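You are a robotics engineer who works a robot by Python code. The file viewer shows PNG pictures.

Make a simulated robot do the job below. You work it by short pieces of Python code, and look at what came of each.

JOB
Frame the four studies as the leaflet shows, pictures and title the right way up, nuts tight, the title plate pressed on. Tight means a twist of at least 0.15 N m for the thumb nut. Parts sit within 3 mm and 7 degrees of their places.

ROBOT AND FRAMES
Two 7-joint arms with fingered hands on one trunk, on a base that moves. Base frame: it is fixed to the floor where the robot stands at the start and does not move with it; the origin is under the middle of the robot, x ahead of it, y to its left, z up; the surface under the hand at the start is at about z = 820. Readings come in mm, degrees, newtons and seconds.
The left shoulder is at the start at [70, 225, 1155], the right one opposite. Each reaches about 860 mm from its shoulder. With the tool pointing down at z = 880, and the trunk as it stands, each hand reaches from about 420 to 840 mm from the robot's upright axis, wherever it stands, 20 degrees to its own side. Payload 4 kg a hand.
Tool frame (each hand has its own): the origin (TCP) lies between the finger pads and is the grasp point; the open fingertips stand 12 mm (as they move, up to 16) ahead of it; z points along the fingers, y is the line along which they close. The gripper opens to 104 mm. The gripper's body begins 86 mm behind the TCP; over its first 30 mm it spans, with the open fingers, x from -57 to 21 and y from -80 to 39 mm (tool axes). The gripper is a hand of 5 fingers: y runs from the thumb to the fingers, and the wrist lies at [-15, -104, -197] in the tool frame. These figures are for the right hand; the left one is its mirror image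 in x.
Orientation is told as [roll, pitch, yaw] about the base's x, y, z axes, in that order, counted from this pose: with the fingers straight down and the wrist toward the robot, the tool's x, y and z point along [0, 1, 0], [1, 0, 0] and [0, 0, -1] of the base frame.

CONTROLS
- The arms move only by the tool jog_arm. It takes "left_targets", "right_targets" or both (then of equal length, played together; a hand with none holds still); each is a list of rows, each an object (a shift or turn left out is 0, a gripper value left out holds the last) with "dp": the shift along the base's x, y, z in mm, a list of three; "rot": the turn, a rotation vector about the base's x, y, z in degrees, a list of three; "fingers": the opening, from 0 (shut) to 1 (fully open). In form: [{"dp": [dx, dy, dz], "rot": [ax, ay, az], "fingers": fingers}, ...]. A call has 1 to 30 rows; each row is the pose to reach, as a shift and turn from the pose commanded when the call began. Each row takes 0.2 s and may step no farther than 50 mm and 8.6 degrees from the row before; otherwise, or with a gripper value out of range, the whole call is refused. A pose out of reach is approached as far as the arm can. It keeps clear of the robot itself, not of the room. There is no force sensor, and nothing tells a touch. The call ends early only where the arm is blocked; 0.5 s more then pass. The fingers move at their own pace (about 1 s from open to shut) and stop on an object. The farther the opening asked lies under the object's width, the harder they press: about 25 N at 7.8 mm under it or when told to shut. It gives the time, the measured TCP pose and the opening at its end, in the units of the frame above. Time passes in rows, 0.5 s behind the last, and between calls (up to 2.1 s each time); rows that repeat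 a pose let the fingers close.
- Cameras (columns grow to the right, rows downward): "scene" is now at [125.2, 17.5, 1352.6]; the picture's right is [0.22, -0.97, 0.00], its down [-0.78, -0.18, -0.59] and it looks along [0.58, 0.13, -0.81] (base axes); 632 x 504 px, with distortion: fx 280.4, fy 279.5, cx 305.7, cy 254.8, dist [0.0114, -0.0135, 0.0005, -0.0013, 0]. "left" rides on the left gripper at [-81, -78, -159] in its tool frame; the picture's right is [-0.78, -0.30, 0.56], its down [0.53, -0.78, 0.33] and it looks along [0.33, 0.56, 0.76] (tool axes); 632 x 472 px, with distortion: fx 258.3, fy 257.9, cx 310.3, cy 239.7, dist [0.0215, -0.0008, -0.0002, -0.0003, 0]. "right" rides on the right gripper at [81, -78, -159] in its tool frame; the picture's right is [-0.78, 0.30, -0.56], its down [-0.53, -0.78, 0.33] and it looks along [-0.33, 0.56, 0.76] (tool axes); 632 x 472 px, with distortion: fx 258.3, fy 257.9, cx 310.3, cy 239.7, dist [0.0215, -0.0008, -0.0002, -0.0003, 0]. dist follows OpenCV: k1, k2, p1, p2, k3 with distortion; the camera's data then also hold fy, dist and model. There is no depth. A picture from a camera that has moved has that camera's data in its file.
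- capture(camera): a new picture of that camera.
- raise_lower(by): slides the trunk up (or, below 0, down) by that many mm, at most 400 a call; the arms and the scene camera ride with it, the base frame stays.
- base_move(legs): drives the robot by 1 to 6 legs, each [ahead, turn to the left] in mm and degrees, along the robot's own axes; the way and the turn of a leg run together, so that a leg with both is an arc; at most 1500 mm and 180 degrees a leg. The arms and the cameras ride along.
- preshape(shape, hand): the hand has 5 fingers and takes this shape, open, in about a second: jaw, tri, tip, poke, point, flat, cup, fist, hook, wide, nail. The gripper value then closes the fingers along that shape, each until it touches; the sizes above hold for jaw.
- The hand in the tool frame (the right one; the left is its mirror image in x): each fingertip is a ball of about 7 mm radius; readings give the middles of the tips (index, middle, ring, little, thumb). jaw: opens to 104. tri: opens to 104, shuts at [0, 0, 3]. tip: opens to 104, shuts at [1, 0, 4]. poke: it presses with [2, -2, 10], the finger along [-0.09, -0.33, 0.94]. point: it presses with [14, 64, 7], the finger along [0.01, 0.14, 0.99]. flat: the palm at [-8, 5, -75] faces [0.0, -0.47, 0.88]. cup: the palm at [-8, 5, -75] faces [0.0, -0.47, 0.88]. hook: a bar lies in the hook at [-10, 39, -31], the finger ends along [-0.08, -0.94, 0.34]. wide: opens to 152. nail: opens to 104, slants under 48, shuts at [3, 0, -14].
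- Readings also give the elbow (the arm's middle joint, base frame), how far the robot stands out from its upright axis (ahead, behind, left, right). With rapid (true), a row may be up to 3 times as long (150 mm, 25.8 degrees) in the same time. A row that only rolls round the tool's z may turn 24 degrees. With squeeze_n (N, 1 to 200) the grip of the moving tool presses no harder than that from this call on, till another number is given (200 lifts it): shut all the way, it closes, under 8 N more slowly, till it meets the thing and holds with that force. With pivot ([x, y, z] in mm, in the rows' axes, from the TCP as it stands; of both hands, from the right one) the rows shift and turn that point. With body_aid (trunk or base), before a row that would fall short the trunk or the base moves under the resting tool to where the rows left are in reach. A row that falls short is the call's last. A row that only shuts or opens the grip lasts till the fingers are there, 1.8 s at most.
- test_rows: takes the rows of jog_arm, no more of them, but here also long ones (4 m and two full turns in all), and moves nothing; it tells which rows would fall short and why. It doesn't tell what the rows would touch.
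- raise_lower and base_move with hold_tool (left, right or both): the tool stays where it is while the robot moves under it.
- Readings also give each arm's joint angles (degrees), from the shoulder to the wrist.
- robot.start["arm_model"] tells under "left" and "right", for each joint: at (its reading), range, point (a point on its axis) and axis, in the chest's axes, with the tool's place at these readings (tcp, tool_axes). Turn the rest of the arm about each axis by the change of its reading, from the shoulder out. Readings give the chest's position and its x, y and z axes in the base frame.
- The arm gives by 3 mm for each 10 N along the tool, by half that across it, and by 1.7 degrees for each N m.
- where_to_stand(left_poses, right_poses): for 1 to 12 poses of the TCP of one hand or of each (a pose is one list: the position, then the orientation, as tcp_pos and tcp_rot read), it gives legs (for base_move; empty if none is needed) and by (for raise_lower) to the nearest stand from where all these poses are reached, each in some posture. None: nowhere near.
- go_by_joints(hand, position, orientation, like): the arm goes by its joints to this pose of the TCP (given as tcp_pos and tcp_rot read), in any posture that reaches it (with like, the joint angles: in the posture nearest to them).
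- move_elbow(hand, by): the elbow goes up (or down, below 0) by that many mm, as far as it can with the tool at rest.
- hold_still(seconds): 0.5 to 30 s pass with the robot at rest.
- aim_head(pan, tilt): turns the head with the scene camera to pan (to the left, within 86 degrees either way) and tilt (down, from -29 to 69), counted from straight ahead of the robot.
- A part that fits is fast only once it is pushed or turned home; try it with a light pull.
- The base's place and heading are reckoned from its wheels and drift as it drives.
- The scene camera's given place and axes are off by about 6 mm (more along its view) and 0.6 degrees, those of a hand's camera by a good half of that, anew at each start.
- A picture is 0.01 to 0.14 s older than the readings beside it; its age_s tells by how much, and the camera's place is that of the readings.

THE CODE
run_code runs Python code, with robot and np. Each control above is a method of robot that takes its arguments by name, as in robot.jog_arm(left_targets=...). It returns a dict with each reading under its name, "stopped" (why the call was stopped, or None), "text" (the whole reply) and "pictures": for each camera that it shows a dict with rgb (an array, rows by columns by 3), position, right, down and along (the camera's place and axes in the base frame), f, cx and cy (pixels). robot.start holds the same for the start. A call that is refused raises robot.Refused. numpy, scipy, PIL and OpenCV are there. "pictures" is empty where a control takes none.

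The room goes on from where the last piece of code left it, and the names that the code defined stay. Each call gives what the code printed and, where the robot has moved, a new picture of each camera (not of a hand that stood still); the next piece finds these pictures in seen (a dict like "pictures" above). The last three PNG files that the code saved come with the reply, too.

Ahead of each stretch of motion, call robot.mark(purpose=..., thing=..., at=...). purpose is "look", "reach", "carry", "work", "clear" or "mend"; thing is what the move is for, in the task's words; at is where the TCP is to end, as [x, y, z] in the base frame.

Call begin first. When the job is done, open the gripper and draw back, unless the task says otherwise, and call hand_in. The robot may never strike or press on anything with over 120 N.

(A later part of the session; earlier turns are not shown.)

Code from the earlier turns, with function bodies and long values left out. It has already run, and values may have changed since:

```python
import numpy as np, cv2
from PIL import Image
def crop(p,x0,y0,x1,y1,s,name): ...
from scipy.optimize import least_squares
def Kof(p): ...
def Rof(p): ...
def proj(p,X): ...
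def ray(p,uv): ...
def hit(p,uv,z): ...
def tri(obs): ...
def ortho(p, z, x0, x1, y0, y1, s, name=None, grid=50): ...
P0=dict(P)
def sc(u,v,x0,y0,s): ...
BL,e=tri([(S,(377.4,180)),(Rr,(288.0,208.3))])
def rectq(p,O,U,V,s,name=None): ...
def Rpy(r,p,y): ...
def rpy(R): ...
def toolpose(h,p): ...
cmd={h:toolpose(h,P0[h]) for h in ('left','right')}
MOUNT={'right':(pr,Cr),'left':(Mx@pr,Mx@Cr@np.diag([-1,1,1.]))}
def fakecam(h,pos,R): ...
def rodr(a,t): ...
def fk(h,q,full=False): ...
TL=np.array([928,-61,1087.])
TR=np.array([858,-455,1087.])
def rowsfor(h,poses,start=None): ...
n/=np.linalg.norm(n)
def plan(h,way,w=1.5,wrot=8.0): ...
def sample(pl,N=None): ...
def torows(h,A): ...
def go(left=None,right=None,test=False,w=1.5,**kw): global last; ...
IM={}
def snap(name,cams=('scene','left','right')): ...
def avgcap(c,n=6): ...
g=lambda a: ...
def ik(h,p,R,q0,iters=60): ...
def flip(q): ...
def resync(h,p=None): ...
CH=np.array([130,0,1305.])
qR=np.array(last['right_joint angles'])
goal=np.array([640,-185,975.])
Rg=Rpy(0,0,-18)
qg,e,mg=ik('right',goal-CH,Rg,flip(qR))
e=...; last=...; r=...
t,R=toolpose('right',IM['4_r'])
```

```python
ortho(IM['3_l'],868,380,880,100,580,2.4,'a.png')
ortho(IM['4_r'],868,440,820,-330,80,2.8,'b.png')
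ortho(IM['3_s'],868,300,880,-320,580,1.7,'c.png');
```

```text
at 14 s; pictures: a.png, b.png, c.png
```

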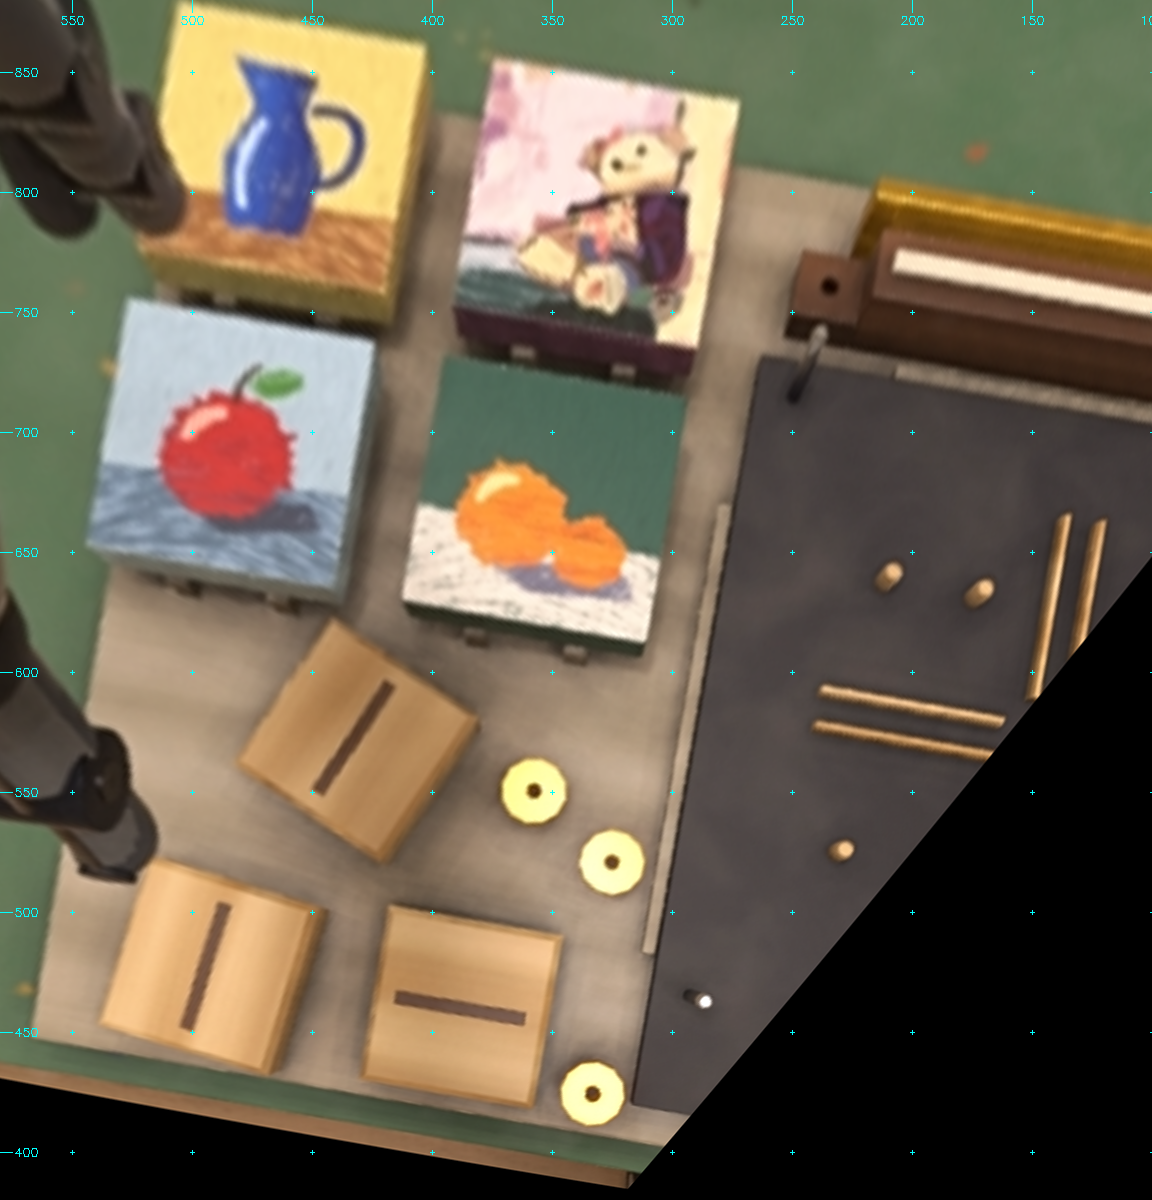

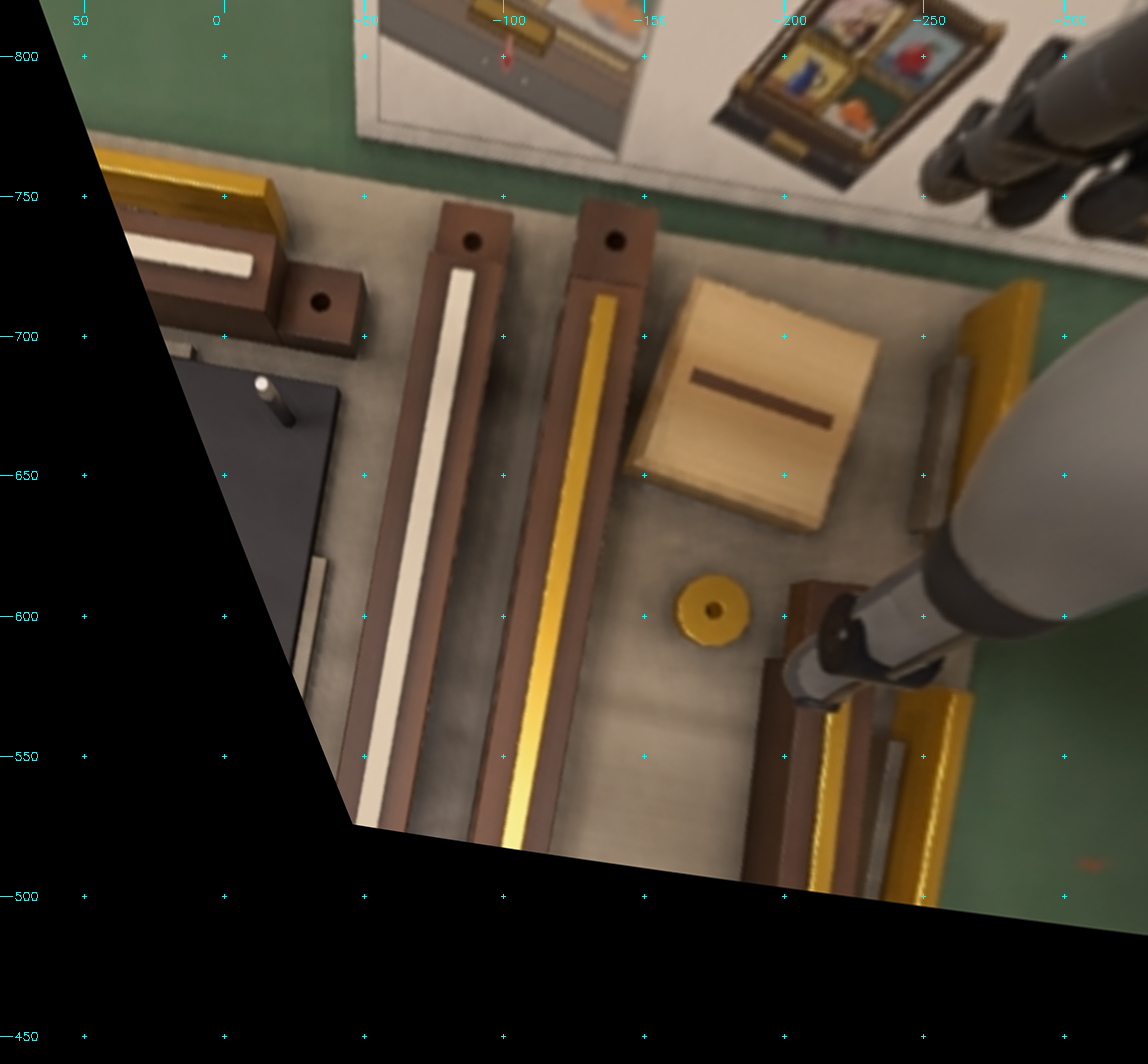

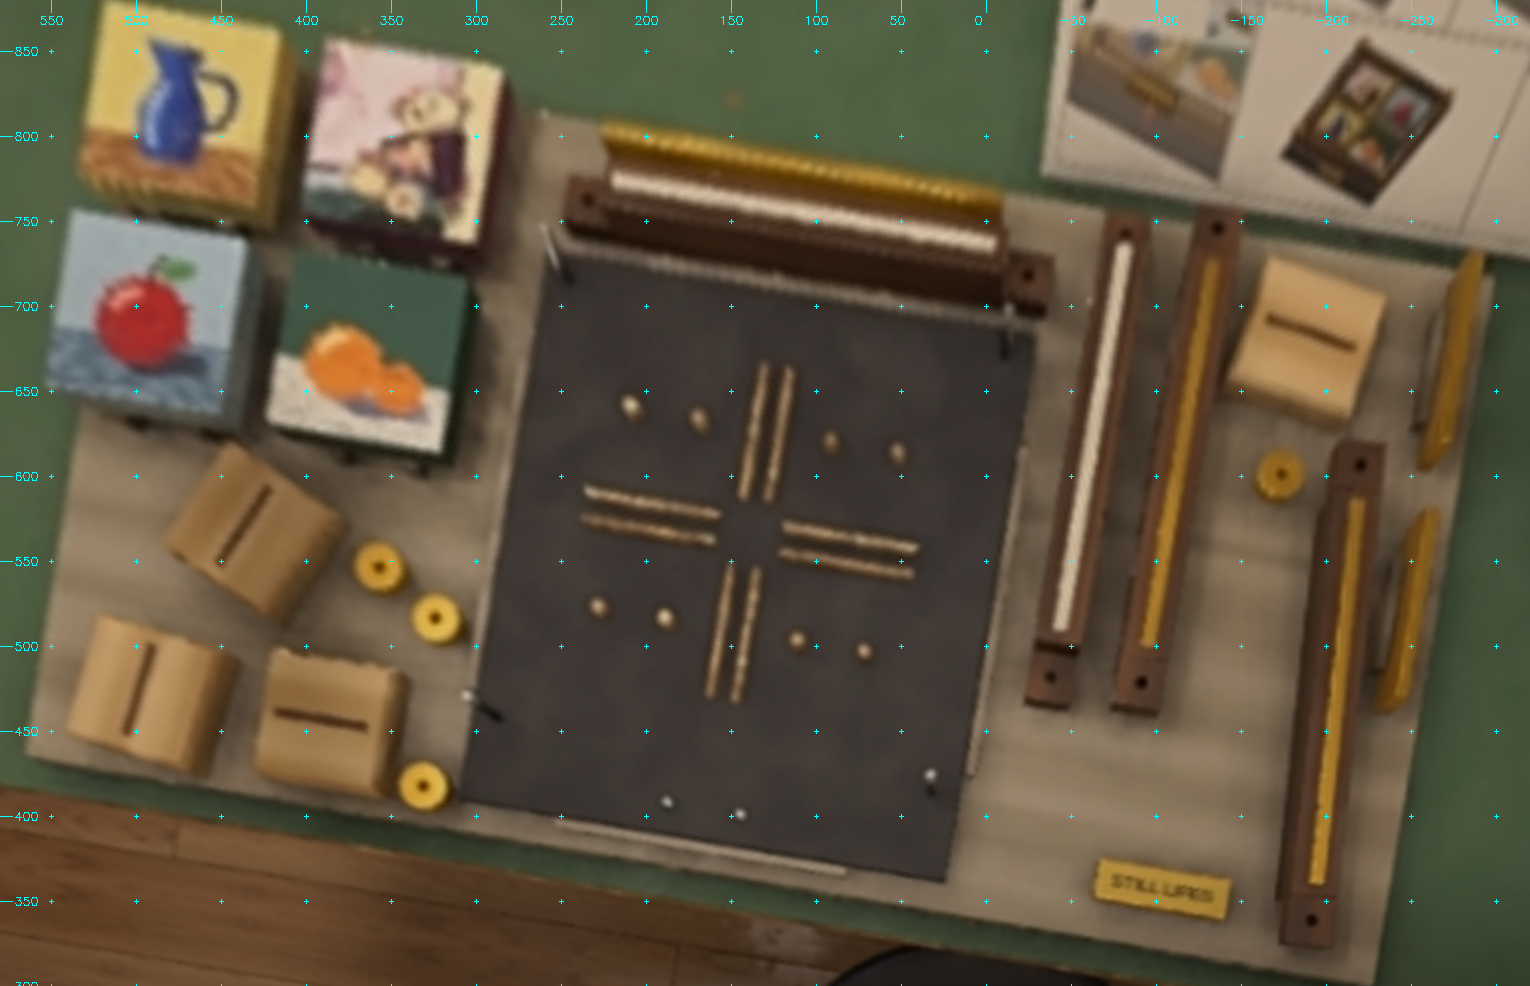

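```python
from scipy.sparse import lil_matrix
CAMN={'s':'scene','l':'left','r':'right'}
PAR={}; PRI={}
def par(n,v,sig=None,mean=None):
    PAR[n]=float(v)
    if sig: PRI[n]=(float(v if mean is None else mean),sig)
for c,(st,sr) in {'s':(6,.6),'l':(3.5,.35),'r':(3.5,.35)}.items():
    for i in range(3): par(f'{c}t{i}',0,st*0.7);par(f'{c}r{i}',0,sr*0.7)
par('ex',0,3);par('ey',0,2);par('ea',0,.4)
def addimg(k,st=0.3,sr=0.04):
    for i in range(3): par(f'{k}t{i}',0,st);par(f'{k}r{i}',0,sr)
for k in IM: addimg(k)
def cam(k,Q=None,own=True):
    Q=Q or PAR;p=IM[k];c=k[-1];R=p.get('_R')
    if R is None: R=p['_R']=Rof(p).T
    g=lambda s:np.array([Q.get(s+str(i),0.) for i in range(3)])
    pos=p['position']+R@g(c+'t');R=R@cv2.Rodrigues(np.radians(g(c+'r')))[0]
    if own:
        pos=pos+g(k+'t');R=cv2.Rodrigues(np.radians(g(k+'r')))[0]@R
    if k.split('_')[0] in('0','1','2'):
        E=rodr([0,0,1],np.radians(Q['ea']));pos=E@pos+[Q['ex'],Q['ey'],0];R=E@R
    q=dict(p);q.update(position=pos,right=R[:,0],down=R[:,1],along=R[:,2],_R=R);return q
def Rof(p):
    if '_R' in p: return p['_R'].T
    M=np.array([p['right'],p['down'],p['along']],float)
    U,S_,Vt=np.linalg.svd(M); return U@Vt
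LM={}
def addlm(n,k,X,hs,U=(1,0,0),V=(0,1,0)):
    LM[n]=dict(ref=k,hs=hs,U=np.array(U,float),V=np.array(V,float),uv=proj(cam(k),X),obs={})
    for i in range(3): par(f'{n}_{i}',X[i],30)
def lm_o(n,k,px,z,hs,x1,y1,s,z0):
    X=np.array([x1-px[1]/s,y1-px[0]/s,z0]);p=IM[k];o=p['position'];X=o+(X-o)*(z-o[2])/(z0-o[2]);addlm(n,k,X,hs)
for n_,px,z,hs in [('jug',(285,150),883,30),('owl',(600,200),883,35),('apple',(235,450),883,35),('orange',(545,520),883,30),('bA',(356,738),862,26),('bB',(206,965),862,30),('bC',(460,1008),862,30),('n1',(534,791),860,8),('n2',(612,862),860,8),('n3',(592,1094),860,8),('h1',(829,286),864,8),('w1',(895,261),880,8),('rb1',(820,707),852,13),('rb2',(1083,517),852,13),('c1',(762,356),850,8),('c2',(633,1102),850,8),('sp1',(976,152),838,10)]:
    lm_o(n_,'3_l',px,z,hs,880,580,2.4,868)
for n_,px,z,hs in [('bD',(762,398),862,28),('n4',(713,610),860,8),('h2',(320,302),864,8),('h3',(472,241),864,7),('h4',(615,241),880,9),('w2',(252,266),880,8),('w3',(463,272),880,8),('w4',(606,296),880,9),('c3',(339,388),850,8)]:
    lm_o(n_,'4_r',px,z,hs,820,80,2.8,868)
for n_,px,z,hs in [('cross',(715,382),852,25),('rb3',(889,412),852,13),('rb4',(685,555),852,13),('h5',(1033,535),864,9),('h6',(1137,547),880,9),('w5',(1052,492),880,8),('w6',(1147,508),880,9),('ttl',(1147,757),850,14),('c4',(918,746),850,10)]:
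    lm_o(n_,'0_r',px,z,hs,800,560,1.7,828)
LU=(TR-TL)/np.linalg.norm(TR-TL);LV=(BL-TL);LV-=LU*(LV@LU);LV/=np.linalg.norm(LV)
for i,px in enumerate([(600,290),(920,300),(290,570),(610,570),(920,570),(300,820),(690,820),(1145,830),(680,80),(1240,290)]):
    addlm(f'lf{i}','1_r' if i!=9 else '4_r',TL+(TR-TL)*px[0]/1400+(BL-TL)*px[1]/978,26,LU,LV)
def patch(p,X,U,V,h,s):
    a=np.arange(-int(h*s),int(h*s)+1)/s
    uv=proj(p,X+a[:,None,None]*U+a[None,:,None]*V).astype(np.float32)
    H,W=p['rgb'].shape[:2]
    ok=(uv[...,0]>1)&(uv[...,0]<W-2)&(uv[...,1]>1)&(uv[...,1]<H-2)
    return cv2.remap(p['rgb'].astype(np.float32),uv[...,0],uv[...,1],cv2.INTER_CUBIC,borderMode=cv2.BORDER_REPLICATE),ok
def foot(p,X,U,V):
    u=proj(p,np.array([X,X+U,X+V]));J=np.c_[u[1]-u[0],u[2]-u[0]]
    return np.linalg.inv(J.T@J+1e-9*np.eye(2))*0.7**2
def ablur(im,C,s):
    C=C*s*s+0.3*np.eye(2);r=int(min(20,3*np.sqrt(np.linalg.eigvalsh(C).max())))+1
    a=np.arange(-r,r+1);g=np.stack(np.meshgrid(a,a,indexing='ij'),-1)
    k=np.exp(-.5*np.einsum('...i,ij,...j',g,np.linalg.inv(C),g));return cv2.filter2D(im,-1,(k/k.sum()).astype(np.float32))
def pos(n,Q=None):
    Q=Q or PAR;return np.array([Q[f'{n}_{i}'] for i in range(3)])
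def match(n,k,rad,thr=0.85):
    l=LM[n];X=pos(n);U,V=l['U'],l['V'];s=2.5;pr=cam(l['ref']);p=cam(k)
    N=np.cross(U,V);d=ray(pr,l['uv']);X=pr['position']+d*((X-pr['position'])@N)/(d@N)
    if proj(p,X)[0]<-100: return None
    m=4
    A,oka=patch(pr,X,U,V,l['hs']+m,s);B,ok=patch(p,X,U,V,l['hs']+rad+m,s)
    if not ok[int((rad+m)*s):-int((rad+m)*s),int((rad+m)*s):-int((rad+m)*s)].all(): return None
    A=ablur(A,foot(p,X,U,V),s);B=ablur(B,foot(pr,X,U,V),s);c=int(m*s)
    A=A[c:-c,c:-c];B=B[c:-c,c:-c]
    res=cv2.matchTemplate(B,A,cv2.TM_CCOEFF_NORMED);i,j=np.unravel_index(res.argmax(),res.shape)
    if res[i,j]<thr or not(0<i<res.shape[0]-1 and 0<j<res.shape[1]-1): return None
    w=res[i-1:i+2,j-1:j+2].astype(float);gr=np.array([w[2,1]-w[0,1],w[1,2]-w[1,0]])/2
    Hh=np.array([[w[2,1]+w[0,1]-2*w[1,1],(w[2,2]+w[0,0]-w[0,2]-w[2,0])/4],[0,w[1,2]+w[1,0]-2*w[1,1]]]);Hh[1,0]=Hh[0,1]
    dd=np.clip(-np.linalg.solve(Hh,gr),-1,1)
    o=(np.array([i,j])+dd-(res.shape[0]-1)/2)/s
    return proj(p,X+o[0]*U+o[1]*V),res[i,j]
def matchall(keys,rad,names=None,thr=0.85):
    for n_ in (names or LM):
        l=LM[n_]
        if l.get('gone'): continue
        for k in keys:
            if k==l['ref']: l['obs'][k]=l['uv'];continue
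            m=match(n_,k,rad,thr)
            if m: l['obs'][k]=m[0]
            else: l['obs'].pop(k,None)
def bundle(verbose=True):
    names=list(PAR);idx={n_:i for i,n_ in enumerate(names)}
    byk={}
    for n_,l in LM.items():
        for k,uv in l['obs'].items(): byk.setdefault(k,[]).append((n_,uv))
    pn=list(PRI);pm=np.array([PRI[a][0] for a in pn]);ps=np.array([PRI[a][1] for a in pn]);pi=[idx[a] for a in pn]
    def res(x):
        Q=dict(zip(names,x));o=[]
        for k,ob in byk.items():
            e=((proj(cam(k,Q),np.array([pos(a,Q) for a,_ in ob]))-np.array([b for _,b in ob]))/0.25)
            nn=np.linalg.norm(e,axis=1,keepdims=True)+1e-9
            o.append((e*np.sqrt(4*np.log1p(nn**2/4))/nn).ravel())
        return np.r_[np.concatenate(o),(x[pi]-pm)/ps]
    m=sum(2*len(v) for v in byk.values());Sp=lil_matrix((m+len(pn),len(names)));r_=0
    for k,ob in byk.items():
        cs=[idx[f'{a}{b}{i}'] for a in (k,k[-1]) for b in 'tr' for i in range(3) if f'{a}{b}{i}' in idx]+[idx['ex'],idx['ey'],idx['ea']]
        for a,_ in ob:
            for c in cs+[idx[f'{a}_{i}'] for i in range(3)]: Sp[r_,c]=1;Sp[r_+1,c]=1
            r_+=2
    for i,c in enumerate(pi): Sp[m+i,c]=1
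    from scipy.optimize._numdiff import approx_derivative,group_columns
    Sp=Sp.tocsr();gr=group_columns(Sp)
    jac=lambda x:approx_derivative(res,x,method='2-point',abs_step=1e-4,sparsity=(Sp,gr)).toarray()
    so=least_squares(res,np.array([PAR[a] for a in names]),jac=jac,x_scale='jac',max_nfev=60)
    PAR.update(zip(names,so.x));sd=np.sqrt(np.diag(np.linalg.inv(so.jac.T@so.jac)));SD.update(zip(names,sd))
    if verbose:
        for k,ob in byk.items():
            e=np.linalg.norm(proj(cam(k),np.array([pos(a) for a,_ in ob]))-np.array([b for _,b in ob]),axis=1)
            print(k,len(ob),'med %.2f'%np.median(e),'bad',[(a,round(x,1)) for (a,_),x in zip(ob,e) if x>0.8],'own',np.round([PAR[f'{k}{b}{i}'] for b in 'tr' for i in range(3)],2))
        for c in 'slr': print(c,np.round([PAR[f'{c}{b}{i}'] for b in 'tr' for i in range(3)],2),np.round([SD[f'{c}{b}{i}'] for b in 'tr' for i in range(3)],2))
        print('epoch',np.round([PAR['ex'],PAR['ey'],PAR['ea']],2))
SD={}
import time;t0=time.time()
matchall(list(IM),12);bundle();print(time.time()-t0)
```

```text
0_s 32 med 0.09 bad [('c2', np.float64(6.6))] own [-0.02  0.12 -0.01  0.02 -0.    0.01]
0_l 16 med 0.09 bad [] own [ 0.09 -0.1   0.05 -0.02 -0.02  0.03]
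1_s 31 med 0.10 bad [] own [ 0.15  0.05 -0.07  0.01 -0.01 -0.  ]
1_l 16 med 0.06 bad [] own [ 0.23 -0.23  0.04 -0.03 -0.02  0.02]
2_s 31 med 0.11 bad [] own [-0.07 -0.09  0.12 -0.01 -0.   -0.01]
3_s 33 med 0.12 bad [('c1', np.float64(2.4))] own [-0.05 -0.1  -0.04 -0.02  0.02  0.  ]
3_l 17 med 0.09 bad [] own [-0.33  0.36 -0.12  0.04  0.04 -0.05]
0_r 22 med 0.14 bad [] own [-0.01  0.    0.08  0.   -0.01 -0.01]
1_r 13 med 0.08 bad [] own [-0.37  0.22  0.26  0.02  0.01  0.02]
3_r 12 med 0.08 bad [] own [ 0.35 -0.27 -0.31 -0.03 -0.   -0.03]
4_r 10 med 0.05 bad [('c3', np.float64(3.2))] own [ 0.02  0.05  0.03  0.   -0.    0.  ]
s [ 4.26  0.06  2.25 -0.45  0.06  0.42] [1.57 1.62 1.46 0.1  0.11 0.1 ]
l [ 0.06  2.42  1.54  0.08  0.31 -0.03] [1.35 1.51 1.46 0.13 0.13 0.11]
r [ 1.66  0.02 -4.72  0.07  0.32  0.17] [1.58 1.34 1.15 0.1  0.11 0.12]
epoch [-0.09 -1.    0.13]
11.066571474075317
at 14 s; pictures: none, as the robot has not moved
```

```python
for rad in (5,3):
    matchall(list(IM),rad);bundle(rad==3)
for n_ in LM: print(n_,pos(n_).round(1),np.round([SD[f'{n_}_{i}'] for i in range(3)],1),list(LM[n_]['obs']))
```

```text
0_s 31 med 0.09 bad [] own [-0.02  0.12 -0.01  0.02 -0.    0.01]
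0_l 16 med 0.09 bad [] own [ 0.09 -0.09  0.05 -0.02 -0.02  0.03]
1_s 31 med 0.10 bad [] own [ 0.16  0.03 -0.08  0.   -0.01 -0.01]
1_l 17 med 0.07 bad [] own [ 0.24 -0.23  0.02 -0.03 -0.02  0.02]
2_s 31 med 0.10 bad [] own [-0.09 -0.06  0.13 -0.01 -0.01 -0.01]
3_s 33 med 0.12 bad [('c3', np.float64(1.0))] own [-0.04 -0.1  -0.06 -0.01  0.02  0.  ]
3_l 17 med 0.10 bad [] own [-0.34  0.35 -0.1   0.04  0.04 -0.05]
0_r 23 med 0.13 bad [] own [-0.05 -0.03  0.13 -0.   -0.01 -0.01]
1_r 13 med 0.07 bad [] own [-0.34  0.24  0.24  0.03  0.    0.03]
3_r 12 med 0.08 bad [] own [ 0.33 -0.22 -0.3  -0.03 -0.   -0.02]
4_r 10 med 0.05 bad [] own [ 0.05  0.01 -0.01 -0.   -0.    0.  ]
s [ 3.27 -0.13  2.28 -0.46  0.15  0.42] [1.49 1.61 1.45 0.1  0.09 0.1 ]
l [-0.24  2.3   1.95  0.11  0.35 -0.02] [1.35 1.49 1.45 0.12 0.13 0.1 ]
r [ 1.7  -0.1  -4.81  0.06  0.34  0.2 ] [1.54 1.33 1.14 0.1  0.11 0.12]
epoch [-0.12 -0.93  0.13]
jug [807.6 457.7 873.6] [1.9 1.7 2.1] ['0_s', '0_l', '1_s', '1_l', '2_s', '3_s', '3_l']
owl [788.1 329.8 872.8] [1.6 1.5 1.9] ['0_s', '0_l', '0_r', '1_s', '1_l', '2_s', '3_s', '3_l']
apple [685.6 478.1 874. ] [1.7 1.7 2.1] ['0_s', '0_l', '1_s', '1_l', '2_s', '3_s', '3_l']
orange [657.7 352.8 872.8] [1.4 1.4 1.8] ['0_s', '0_l', '1_s', '1_l', '2_s', '3_s', '3_l', '0_r']
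bA [572.4 433.6 858.9] [1.5 1.5 2.1] ['0_l', '1_l', '3_s', '3_l']
bB [476.6 496.8 860.1] [1.5 1.6 2. ] ['0_s', '0_l', '1_s', '1_l', '2_s', '3_s', '3_l']
bC [457.8 389.8 858.6] [1.4 1.5 1.8] ['0_s', '0_l', '1_s', '1_l', '2_s', '3_s', '3_l']
n1 [551.  358.2 851.6] [1.4 1.4 1.8] ['0_s', '0_l', '1_s', '1_l', '2_s', '3_s', '3_l']
n2 [520.2 324.6 852.1] [1.4 1.4 1.8] ['0_s', '0_l', '1_s', '1_l', '2_s', '3_s', '3_l']
n3 [419.9 333.7 852. ] [1.4 1.4 1.8] ['0_s', '0_l', '1_s', '1_l', '2_s', '3_s', '3_l']
h1 [767.  230.6 854.6] [1.5 1.4 1.8] ['0_s', '0_r', '1_s', '2_s', '3_s', '3_l', '1_l']
w1 [763.7 209.  872.4] [1.5 1.4 1.8] ['0_s', '0_l', '0_r', '1_s', '1_l', '2_s', '3_s', '3_l']
rb1 [586.7 234.5 852. ] [1.3 1.4 1.7] ['0_s', '0_l', '0_r', '1_s', '1_l', '2_s', '3_s', '3_l']
rb2 [669.3 119.5 851.3] [1.4 1.4 1.7] ['0_s', '0_l', '0_r', '1_s', '1_l', '2_s', '3_s', '3_l']
c1 [744.9 256.4 843.2] [1.5 1.4 1.9] ['0_s', '0_l', '0_r', '1_s', '1_l', '2_s', '3_l']
c2 [415.2 315.6 845.8] [1.4 1.4 1.9] ['0_l', '1_l', '3_l']
sp1 [856.8 149.8 818.4] [1.9 1.5 2.2] ['0_r', '3_s', '3_l']
bD [ 681.5 -198.4  859.5] [1.2 1.3 1.6] ['0_s', '1_s', '1_r', '2_s', '3_s', '3_r', '4_r']
n4 [ 602.1 -182.   851.8] [1.3 1.4 1.6] ['0_s', '1_s', '2_s', '3_s', '4_r']
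h2 [720.  -31.5 854.8] [1.3 1.3 1.7] ['0_s', '0_r', '1_s', '2_s', '3_s', '4_r']
h3 [743.4 -89.6 854.5] [1.1 1.3 1.7] ['1_r', '3_r', '4_r']
h4 [ 734.  -140.6  871.3] [1.1 1.3 1.6] ['0_s', '0_r', '1_s', '1_r', '2_s', '3_s', '3_r', '4_r']
w2 [724.  -10.9 873.9] [1.3 1.3 1.6] ['0_s', '0_r', '1_s', '2_s', '3_s', '4_r']
w3 [721.7 -85.9 874.1] [1.3 1.3 1.7] ['0_s', '0_r', '1_s', '2_s', '3_s', '4_r']
w4 [ 713.1 -136.8  874.2] [1.1 1.3 1.6] ['0_s', '0_r', '1_s', '1_r', '2_s', '3_s', '3_r', '4_r']
c3 [692.3 -36.3 840.4] [1.4 1.4 2.1] ['0_r', '3_s', '4_r']
cross [569.2 136.3 851.3] [1.3 1.4 1.7] ['0_s', '0_l', '0_r', '1_s', '1_l', '2_s', '3_s']
rb3 [552.2  37.2 850.8] [1.4 1.4 2. ] ['0_s', '0_r', '1_s', '2_s', '3_s']
rb4 [471.  153.3 851.7] [1.3 1.4 1.9] ['0_s', '0_r', '1_s', '2_s', '3_s']
h5 [481.8 -42.9 853.2] [1.3 1.4 1.9] ['0_s', '0_r', '1_s', '2_s', '3_s']
h6 [472.1 -94.2 870.8] [1.3 1.4 1.8] ['0_s', '0_r', '1_s', '2_s', '3_s']
w5 [501.5 -47.6 873.6] [1.3 1.4 1.8] ['0_s', '0_r', '1_s', '2_s', '3_s']
w6 [492.8 -99.  872.7] [1.3 1.4 1.9] ['0_s', '0_r', '1_s', '2_s', '3_s']
ttl [ 356.2 -108.7  849.5] [1.3 1.5 1.8] ['0_s', '0_r', '1_s', '2_s', '3_s']
c4 [361.7  20.5 838.6] [1.3 1.5 1.8] ['0_s', '0_r', '1_s', '2_s', '3_s']
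lf0 [ 856.1 -221.  1022.1] [24.9  2.6  7.1] ['1_r', '3_r']
lf1 [ 842.4 -313.5 1018.3] [24.2  5.4  7.5] ['1_r', '3_r']
lf2 [ 823.7 -126.1  956.2] [21.4  9.6 11.8] ['1_r', '3_r']
lf3 [ 814.9 -215.5  951.9] [21.8  3.  12.8] ['1_r', '3_r']
lf4 [ 801.3 -306.1  950.3] [21.2  4.9 13.2] ['1_r', '3_r']
lf5 [ 786.6 -120.7  894.4] [18.1  9.8 16.2] ['1_r', '3_r']
lf6 [ 773.5 -231.3  887.7] [18.3  1.9 17.8] ['1_r', '3_r']
lf7 [ 767.2 -375.7  863.8] [2.5 1.7 2.8] ['1_r', '3_r', '3_s', '0_s', '1_s', '2_s']
lf8 [ 882.2 -249.9 1073.4] [29.8  1.4  3.4] ['1_r']
lf9 [ 820.1 -404.6 1023.8] [16.9 23.4  8.6] ['4_r']
at 14 s; pictures: none, as the robot has not moved
```

```python
Nn=np.cross(LU,LV)
for i in range(10):
    n_=f'lf{i}';l=LM[n_];pr=cam(l['ref']);d=ray(pr,l['uv']);X=pr['position']+d*((pos('lf7')-pr['position'])@Nn)/(d@Nn)
    for j in range(3): par(f'{n_}_{j}',X[j],30)
lfs=[f'lf{i}' for i in range(10)]
matchall(list(IM),12,lfs);bundle(False)
Pl=np.array([pos(a) for a in lfs if len(LM[a]['obs'])>3]);Nn=np.linalg.svd(Pl-Pl.mean(0))[2][2];print(Nn,((Pl-Pl.mean(0))@Nn).round(1))
LU=np.cross([0,0,1],Nn);LU/=np.linalg.norm(LU);LV=np.cross(Nn,LU)
for a in lfs: LM[a]['U'],LM[a]['V']=LU,LV
matchall(list(IM),3);bundle()
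for n_ in ['bD','bC','cross','n4','h4','orange']+lfs: print(n_,pos(n_).round(1),np.round([SD[f'{n_}_{i}'] for i in range(3)],1),list(LM[n_]['obs']))
def draw(k,segs=(),pts=(),box=None,s=4,name='a.png',p=None,pad=15,gam=1.0):
    p=p or cam(k);al=[proj(p,np.linspace(a,b,8)) for a,b in segs]+[proj(p,np.array([x],float)) for x in pts]
    H,W=p['rgb'].shape[:2]
    if box is None:
        A=np.vstack(al);A=A[A[:,0]>-5000];box=[max(0,int(A[:,0].min())-pad),max(0,int(A[:,1].min())-pad),min(W,int(A[:,0].max())+pad),min(H,int(A[:,1].max())+pad)]
        s=min(10,1100/max(box[2]-box[0],box[3]-box[1]))
    x0,y0,x1,y1=box;s=max(1,int(s))
    im=cv2.resize(np.ascontiguousarray(p['rgb'][y0:y1,x0:x1]),None,fx=s,fy=s,interpolation=cv2.INTER_CUBIC)
    im=(255*(im/255.)**gam).astype(np.uint8)
    for a in al:
        a=((a-[x0,y0]+.5)*s-.5)
        if a.min()<-20000: continue
        if len(a)==1: cv2.drawMarker(im,tuple(int(round(v)) for v in a[0]),(0,255,255),0,7,1)
        else: cv2.polylines(im,[(a*16).round().astype(np.int32)],False,(0,255,255),1,cv2.LINE_AA,4)
    print(name,'box',box,'scale',s)
    if name: Image.fromarray(im).save(name)
    return im
def ballsegs(p,c,r=7):
    d=c-p['position'];d/=np.linalg.norm(d);a=np.cross(d,[0,0.1,1]);a/=np.linalg.norm(a);b=np.cross(d,a)
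    t=np.linspace(0,2*np.pi,17);q=c+r*(np.cos(t)[:,None]*a+np.sin(t)[:,None]*b);return list(zip(q[:-1],q[1:]))
for k,h,nm in (('4_r','right','a.png'),('3_l','left','b.png')):
    t,R=toolpose(h,IM[k]);sg=[]
    for f in last[h+'_fingertips']: sg+=ballsegs(cam(k),t+R@f)
    draw(k,sg,name=nm,gam=0.6)
```

```text
[-0.85124337  0.15150861  0.502424  ] [ 0.3  0.2  0.1 -0.  -0.6  0.1 -0.2  0.3 -0.2  0.1]
0_s 40 med 0.08 bad [] own [-0.03  0.13 -0.    0.01 -0.01  0.01]
0_l 16 med 0.09 bad [] own [ 0.09 -0.08  0.04 -0.01 -0.02  0.03]
1_s 40 med 0.08 bad [] own [ 0.24 -0.01 -0.12  0.01 -0.   -0.01]
1_l 17 med 0.07 bad [] own [ 0.24 -0.22  0.02 -0.03 -0.02  0.03]
2_s 40 med 0.08 bad [] own [-0.16 -0.03  0.17 -0.01 -0.01 -0.01]
3_s 42 med 0.08 bad [('c3', np.float64(1.0))] own [-0.05 -0.1  -0.06 -0.01  0.02  0.  ]
3_l 17 med 0.11 bad [] own [-0.33  0.34 -0.1   0.03  0.04 -0.06]
0_r 26 med 0.14 bad [] own [-0.06 -0.09  0.17  0.   -0.01 -0.03]
1_r 13 med 0.06 bad [] own [-0.33  0.28  0.31  0.02 -0.01  0.04]
3_r 12 med 0.05 bad [] own [ 0.28 -0.29 -0.21 -0.03 -0.   -0.03]
4_r 16 med 0.08 bad [] own [ 0.1   0.08 -0.21  0.01  0.02  0.02]
s [ 3.01 -0.42  2.61 -0.43  0.16  0.4 ] [1.42 1.48 1.39 0.09 0.08 0.09]
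l [-0.47  2.03  2.23  0.12  0.35 -0.04] [1.3  1.46 1.4  0.12 0.12 0.1 ]
r [ 1.83 -1.14 -4.46  0.04  0.31  0.14] [1.48 1.15 1.12 0.09 0.09 0.11]
epoch [-0.12 -0.93  0.12]
bD [ 682.2 -198.1  859.7] [1.1 1.3 1.6] ['0_s', '1_s', '1_r', '2_s', '3_s', '3_r', '4_r']
bC [458.4 389.8 858.7] [1.3 1.4 1.8] ['0_s', '0_l', '1_s', '1_l', '2_s', '3_s', '3_l']
cross [569.8 136.4 851.6] [1.2 1.3 1.7] ['0_s', '0_l', '0_r', '1_s', '1_l', '2_s', '3_s']
n4 [ 603.  -181.9  851.8] [1.1 1.3 1.6] ['0_s', '1_s', '2_s', '3_s', '4_r']
h4 [ 734.6 -140.3  871.6] [1.  1.3 1.5] ['0_s', '0_r', '1_s', '1_r', '2_s', '3_s', '3_r', '4_r']
orange [658.2 352.8 873. ] [1.3 1.4 1.7] ['0_s', '0_l', '1_s', '1_l', '2_s', '3_s', '3_l', '0_r']
lf0 [ 885.  -218.  1014.5] [1.1 1.3 1.5] ['1_r', '3_r', '0_s', '0_r', '1_s', '2_s', '3_s', '4_r']
lf1 [ 865.6 -317.9 1011.8] [1.3 1.3 1.5] ['1_r', '3_r', '0_s', '1_s', '2_s', '3_s', '4_r']
lf2 [ 858.8 -110.3  937.5] [1.1 1.3 1.5] ['1_r', '3_r', '0_s', '0_r', '1_s', '2_s', '3_s', '4_r']
lf3 [ 840.8 -212.   937.4] [1.2 1.3 1.5] ['1_r', '3_r', '0_s', '1_s', '2_s', '3_s', '4_r']
lf4 [ 823.6 -310.6  937.2] [1.8 1.4 1.7] ['1_r', '3_r', '0_s', '1_s', '2_s', '3_s']
lf5 [ 818.4 -103.7  866.7] [1.1 1.3 1.6] ['1_r', '3_r', '0_s', '1_s', '2_s', '3_s', '4_r']
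lf6 [ 796.1 -229.3  866.7] [1.2 1.3 1.6] ['1_r', '3_r', '0_s', '1_s', '2_s', '3_s', '4_r']
lf7 [ 768.1 -375.5  864.1] [2.  1.6 2.3] ['1_r', '3_r', '3_s', '0_s', '1_s', '2_s']
lf8 [ 912.5 -249.5 1070.7] [1.3 1.3 1.5] ['1_r', '0_s', '0_r', '1_s', '2_s', '3_s']
lf9 [ 844.7 -436.5 1011.8] [1.5 1.5 1.6] ['4_r', '0_s', '1_s', '2_s', '3_s']
a.png box [247, 204, 396, 399] scale 5
b.png box [216, 200, 372, 398] scale 5
at 14 s; pictures: a.png, b.png
```

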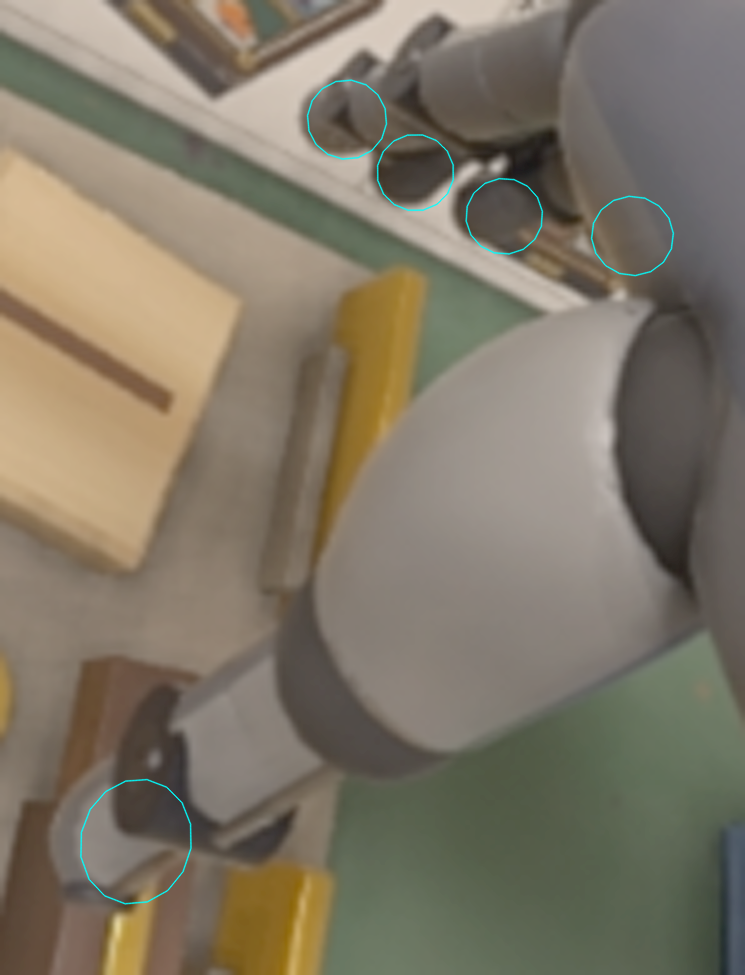

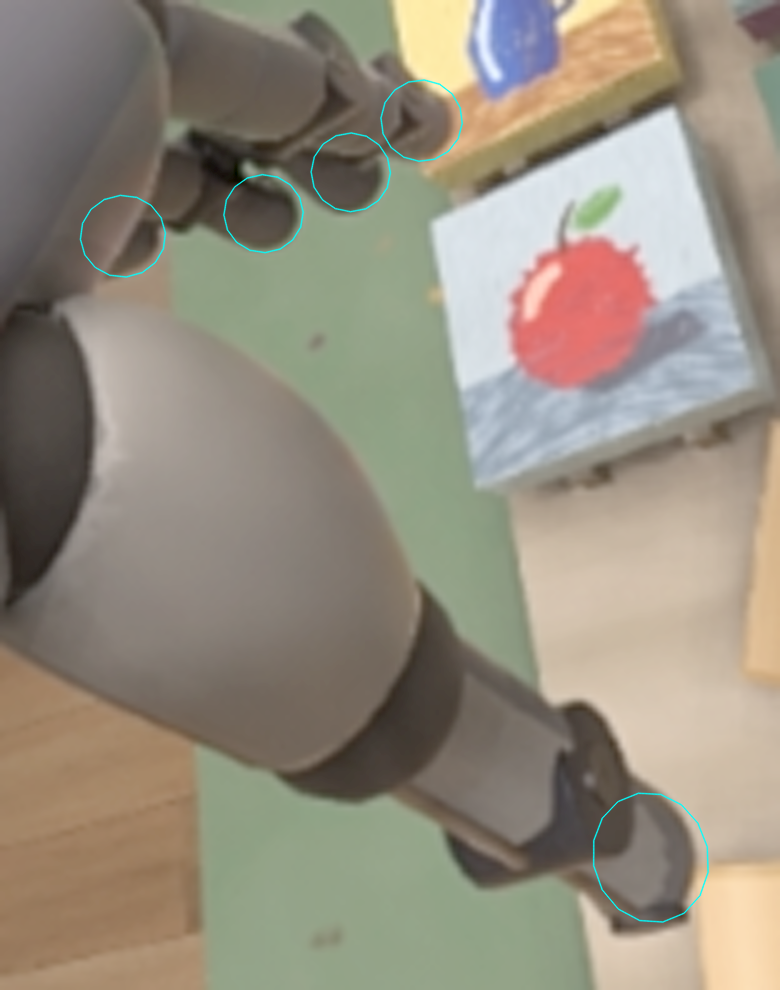

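```python
A=IM['4_r']['rgb'];B=cv2.warpAffine(IM['3_l']['rgb'],np.array([[-1,0,2*310.3],[0,1,0.]]),(632,472))
gm=lambda a:(255*(a/255.)**0.55).astype(np.uint8)
crop(gm(A),240,180,632,472,3,'a.png');crop(gm(B),240,180,632,472,3,'b.png')
```

```text
at 14 s; pictures: a.png, b.png
```

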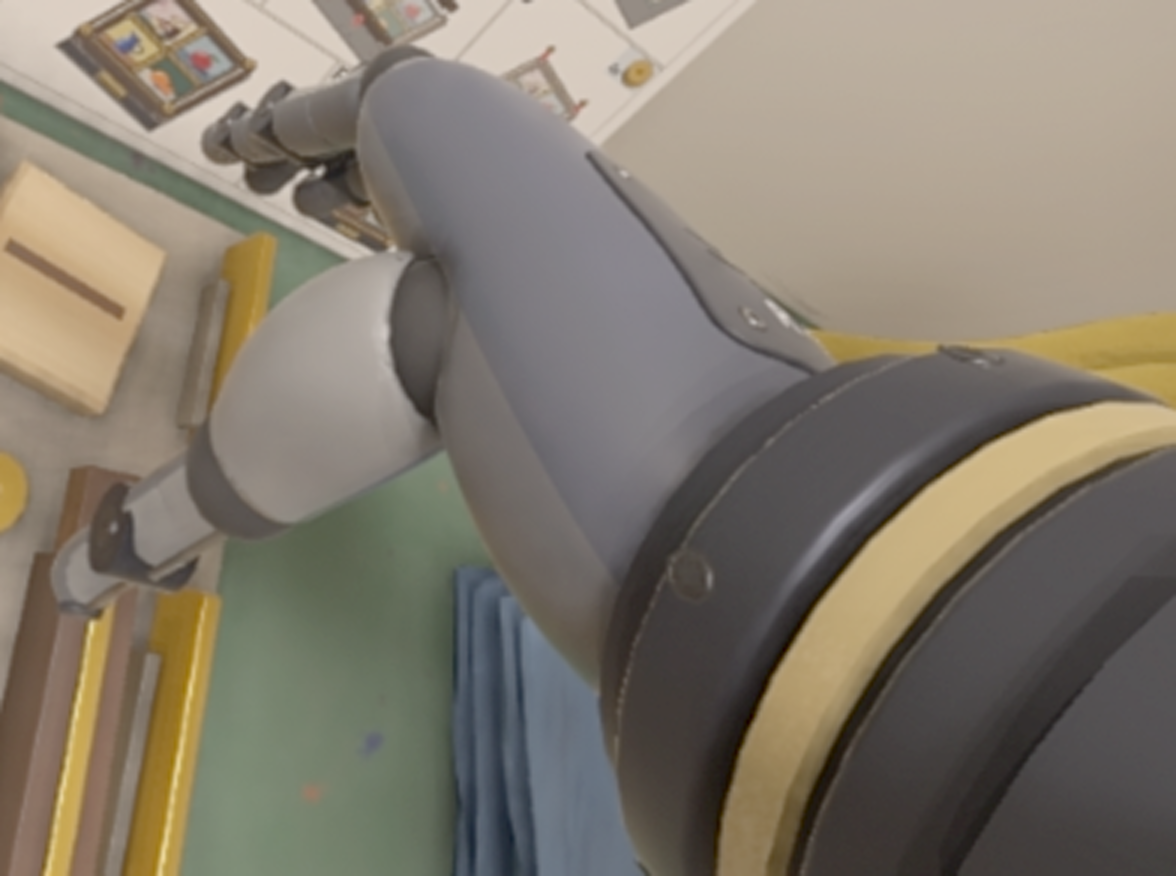

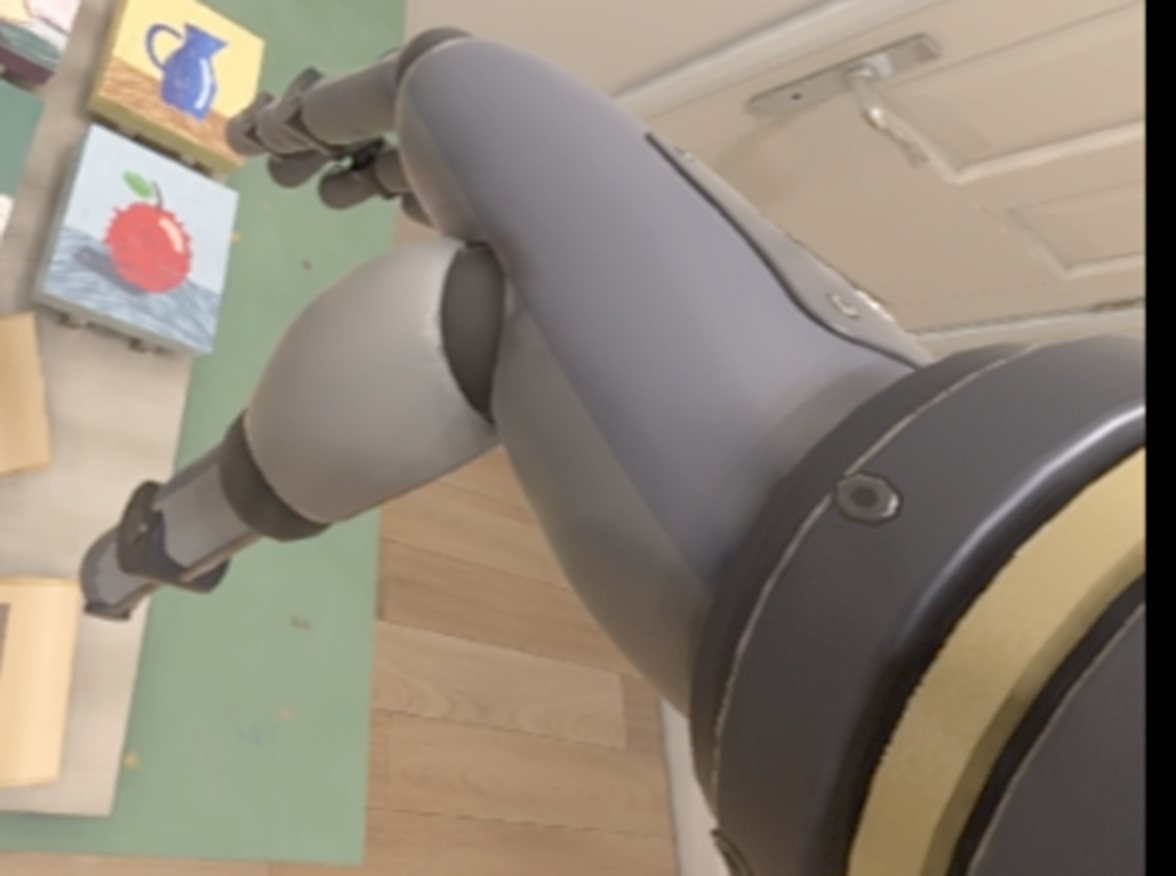

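```python
EXTRA={}
def toolcam(h,Q):
    c=h[0];g=lambda s:np.array([Q[s+str(i)] for i in range(3)])
    R=MOUNT[h][1];p_=MOUNT[h][0]+R@g(c+'t');R=R@cv2.Rodrigues(np.radians(g(c+'r')))[0]
    q=dict(P0[h]);q.update(position=p_,_R=R);return q
mp=[((114,526),(146,526),160),((88,611),(117,613),182),((203,146),(227,135),225),((408,47),(447,28),175),((588,153),(648,135),135),((753,318),(843,305),98),((432,418),(492,420),112),((437,260),(487,246),125),((817,374),(924,368),82),((284,86),(314,70),195),((625,174),(688,156),128),((235,104),(262,94),212)]
MP=[]
for i,(a,b,d) in enumerate(mp):
    a=np.array(sc(*a,240,180,3));b=np.array(sc(*b,240,180,3));b[0]=2*310.3-b[0];MP.append((a,b));par(f'md{i}',d,d*0.1)
def exm(Q):
    r_,l_=toolcam('right',Q),toolcam('left',Q)
    X=r_['position']+ray(r_,np.array([a for a,b in MP]))*np.array([Q[f'md{i}'] for i in range(len(MP))])[:,None]
    return ((proj(l_,X*[-1,1,1])-np.array([b for a,b in MP]))/0.9).ravel()
cn=[f'{c}{b}{i}' for c in 'lr' for b in 'tr' for i in range(3)]
EXTRA['mirror']=(exm,cn+[f'md{i}' for i in range(len(MP))])
tipN=np.array([[6.4,58.5,3],[-10.8,59,4.4],[-28,59.4,-0.1]])
tR=np.array([sc(*a,247,204,5) for a in [(342,120),(412,170),(495,215)]]);tL=np.array([sc(*a,216,200,5) for a in [(417,118),(347,173),(260,213)]])
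EXTRA['tips']=(lambda Q:np.r_[(proj(toolcam('right',Q),tipN)-tR).ravel(),(proj(toolcam('left',Q),tipN*[-1,1,1])-tL).ravel()]/1.8,cn)
def bundle(verbose=True):
    names=list(PAR);idx={n_:i for i,n_ in enumerate(names)}
    byk={}
    for n_,l in LM.items():
        for k,uv in l['obs'].items(): byk.setdefault(k,[]).append((n_,uv))
    pn=list(PRI);pm=np.array([PRI[a][0] for a in pn]);ps=np.array([PRI[a][1] for a in pn]);pi=[idx[a] for a in pn]
    def res(x):
        Q=dict(zip(names,x));o=[]
        for k,ob in byk.items():
            e=((proj(cam(k,Q),np.array([pos(a,Q) for a,_ in ob]))-np.array([b for _,b in ob]))/0.25)
            nn=np.linalg.norm(e,axis=1,keepdims=True)+1e-9
            o.append((e*np.sqrt(4*np.log1p(nn**2/4))/nn).ravel())
        return np.r_[np.concatenate(o),(x[pi]-pm)/ps,np.concatenate([f(Q) for f,_ in EXTRA.values()])]
    m=sum(2*len(v) for v in byk.values());ne=[len(f(PAR)) for f,_ in EXTRA.values()]
    Sp=lil_matrix((m+len(pn)+sum(ne),len(names)));r_=0
    for k,ob in byk.items():
        cs=[idx[f'{a}{b}{i}'] for a in (k,k[-1]) for b in 'tr' for i in range(3) if f'{a}{b}{i}' in idx]+[idx['ex'],idx['ey'],idx['ea']]
        for a,_ in ob:
            for c in cs+[idx[f'{a}_{i}'] for i in range(3)]: Sp[r_,c]=1;Sp[r_+1,c]=1
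            r_+=2
    for i,c in enumerate(pi): Sp[m+i,c]=1
    r_=m+len(pn)
    for (f,ns),k_ in zip(EXTRA.values(),ne):
        for a in ns: Sp[r_:r_+k_,idx[a]]=1
        r_+=k_
    from scipy.optimize._numdiff import approx_derivative,group_columns
    Sp=Sp.tocsr();gr=group_columns(Sp)
    jac=lambda x:approx_derivative(res,x,method='2-point',abs_step=1e-4,sparsity=(Sp,gr)).toarray()
    so=least_squares(res,np.array([PAR[a] for a in names]),jac=jac,x_scale='jac',max_nfev=40,ftol=1e-5)
    PAR.update(zip(names,so.x));sd=np.sqrt(np.diag(np.linalg.inv(so.jac.T@so.jac)));SD.update(zip(names,sd))
    if verbose:
        for k,ob in byk.items():
            if verbose is not True and k not in verbose: continue
            e=np.linalg.norm(proj(cam(k),np.array([pos(a) for a,_ in ob]))-np.array([b for _,b in ob]),axis=1)
            print(k,len(ob),'med %.2f'%np.median(e),'bad',[(a,float(round(x,1))) for (a,_),x in zip(ob,e) if x>0.8],'own',np.round([PAR[f'{k}{b}{i}'] for b in 'tr' for i in range(3)],2))
        for c in 'slr': print(c,np.round([PAR[f'{c}{b}{i}'] for b in 'tr' for i in range(3)],2),np.round([SD[f'{c}{b}{i}'] for b in 'tr' for i in range(3)],2))
np.set_printoptions(suppress=True,linewidth=160)
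print(exm(PAR).round(1));bundle();print(exm(PAR).round(1),EXTRA['tips'][0](PAR).round(1))
for n_ in ['bD','bC','cross','n4','h4','orange']: print(n_,pos(n_).round(1),np.round([SD[f'{n_}_{i}'] for i in range(3)],1))
```

```text
[ 7.5 -0.2  6.9  0.4  3.8 -0.1  5.2 -0.4  6.  -1.4  3.1 -1.8  8.7 -3.1  6.3 -0.5 -1.3 -3.7  4.6  0.2  5.  -1.5  4.4 -1.3]
0_s 40 med 0.08 bad [] own [-0.04  0.11 -0.    0.01 -0.01  0.01]
0_l 16 med 0.09 bad [] own [ 0.12 -0.1   0.07 -0.02 -0.02  0.03]
1_s 40 med 0.08 bad [] own [ 0.23 -0.03 -0.11  0.01 -0.   -0.01]
1_l 17 med 0.07 bad [] own [ 0.27 -0.24  0.04 -0.03 -0.03  0.02]
2_s 40 med 0.08 bad [] own [-0.13 -0.02  0.18 -0.01 -0.01 -0.01]
3_s 42 med 0.08 bad [('c3', 1.0)] own [-0.06 -0.08 -0.07 -0.01  0.03  0.01]
3_l 17 med 0.11 bad [] own [-0.34  0.38 -0.14  0.04  0.04 -0.06]
0_r 26 med 0.14 bad [] own [-0.24 -0.1   0.16  0.    0.01 -0.04]
1_r 13 med 0.06 bad [] own [-0.23  0.36  0.3   0.03 -0.01  0.04]
3_r 12 med 0.05 bad [] own [ 0.23 -0.31 -0.21 -0.03  0.   -0.03]
4_r 16 med 0.07 bad [] own [ 0.17  0.06 -0.2   0.    0.01  0.02]
s [ 4.94 -0.36  2.   -0.48  0.13  0.29] [0.84 1.15 1.   0.09 0.06 0.05]
l [ 0.94  1.37  1.23 -0.01  0.36 -0.13] [0.65 0.65 0.94 0.1  0.11 0.06]
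r [ 3.23 -0.64 -3.92  0.07  0.29  0.03] [0.56 0.62 0.89 0.08 0.07 0.06]
[ 0.6 -0.   0.4  0.1  0.1  0.7  0.3  0.7  0.2  0.1 -0.4  0.7  0.5 -2.3 -0.   0.9 -0.6 -0.6  0.2  1.1 -0.1  0.4  0.6 -0.4] [-0.3 -0.3 -0.4 -0.  -0.1 -0.6 -0.4  0.4 -0.4  0.3 -0.5  0.5]
bD [ 682.3 -199.7  859.8] [0.8 0.5 1. ]
bC [457.3 388.  858.4] [0.9 0.6 1.4]
cross [569.3 134.7 851.4] [0.9 0.5 1.2]
n4 [ 602.9 -183.7  852. ] [0.9 0.6 1.1]
h4 [ 734.6 -141.8  871.6] [0.8 0.5 0.9]
orange [657.4 351.5 872.5] [1.  0.6 1.3]
at 14 s; pictures: none, as the robot has not moved
```

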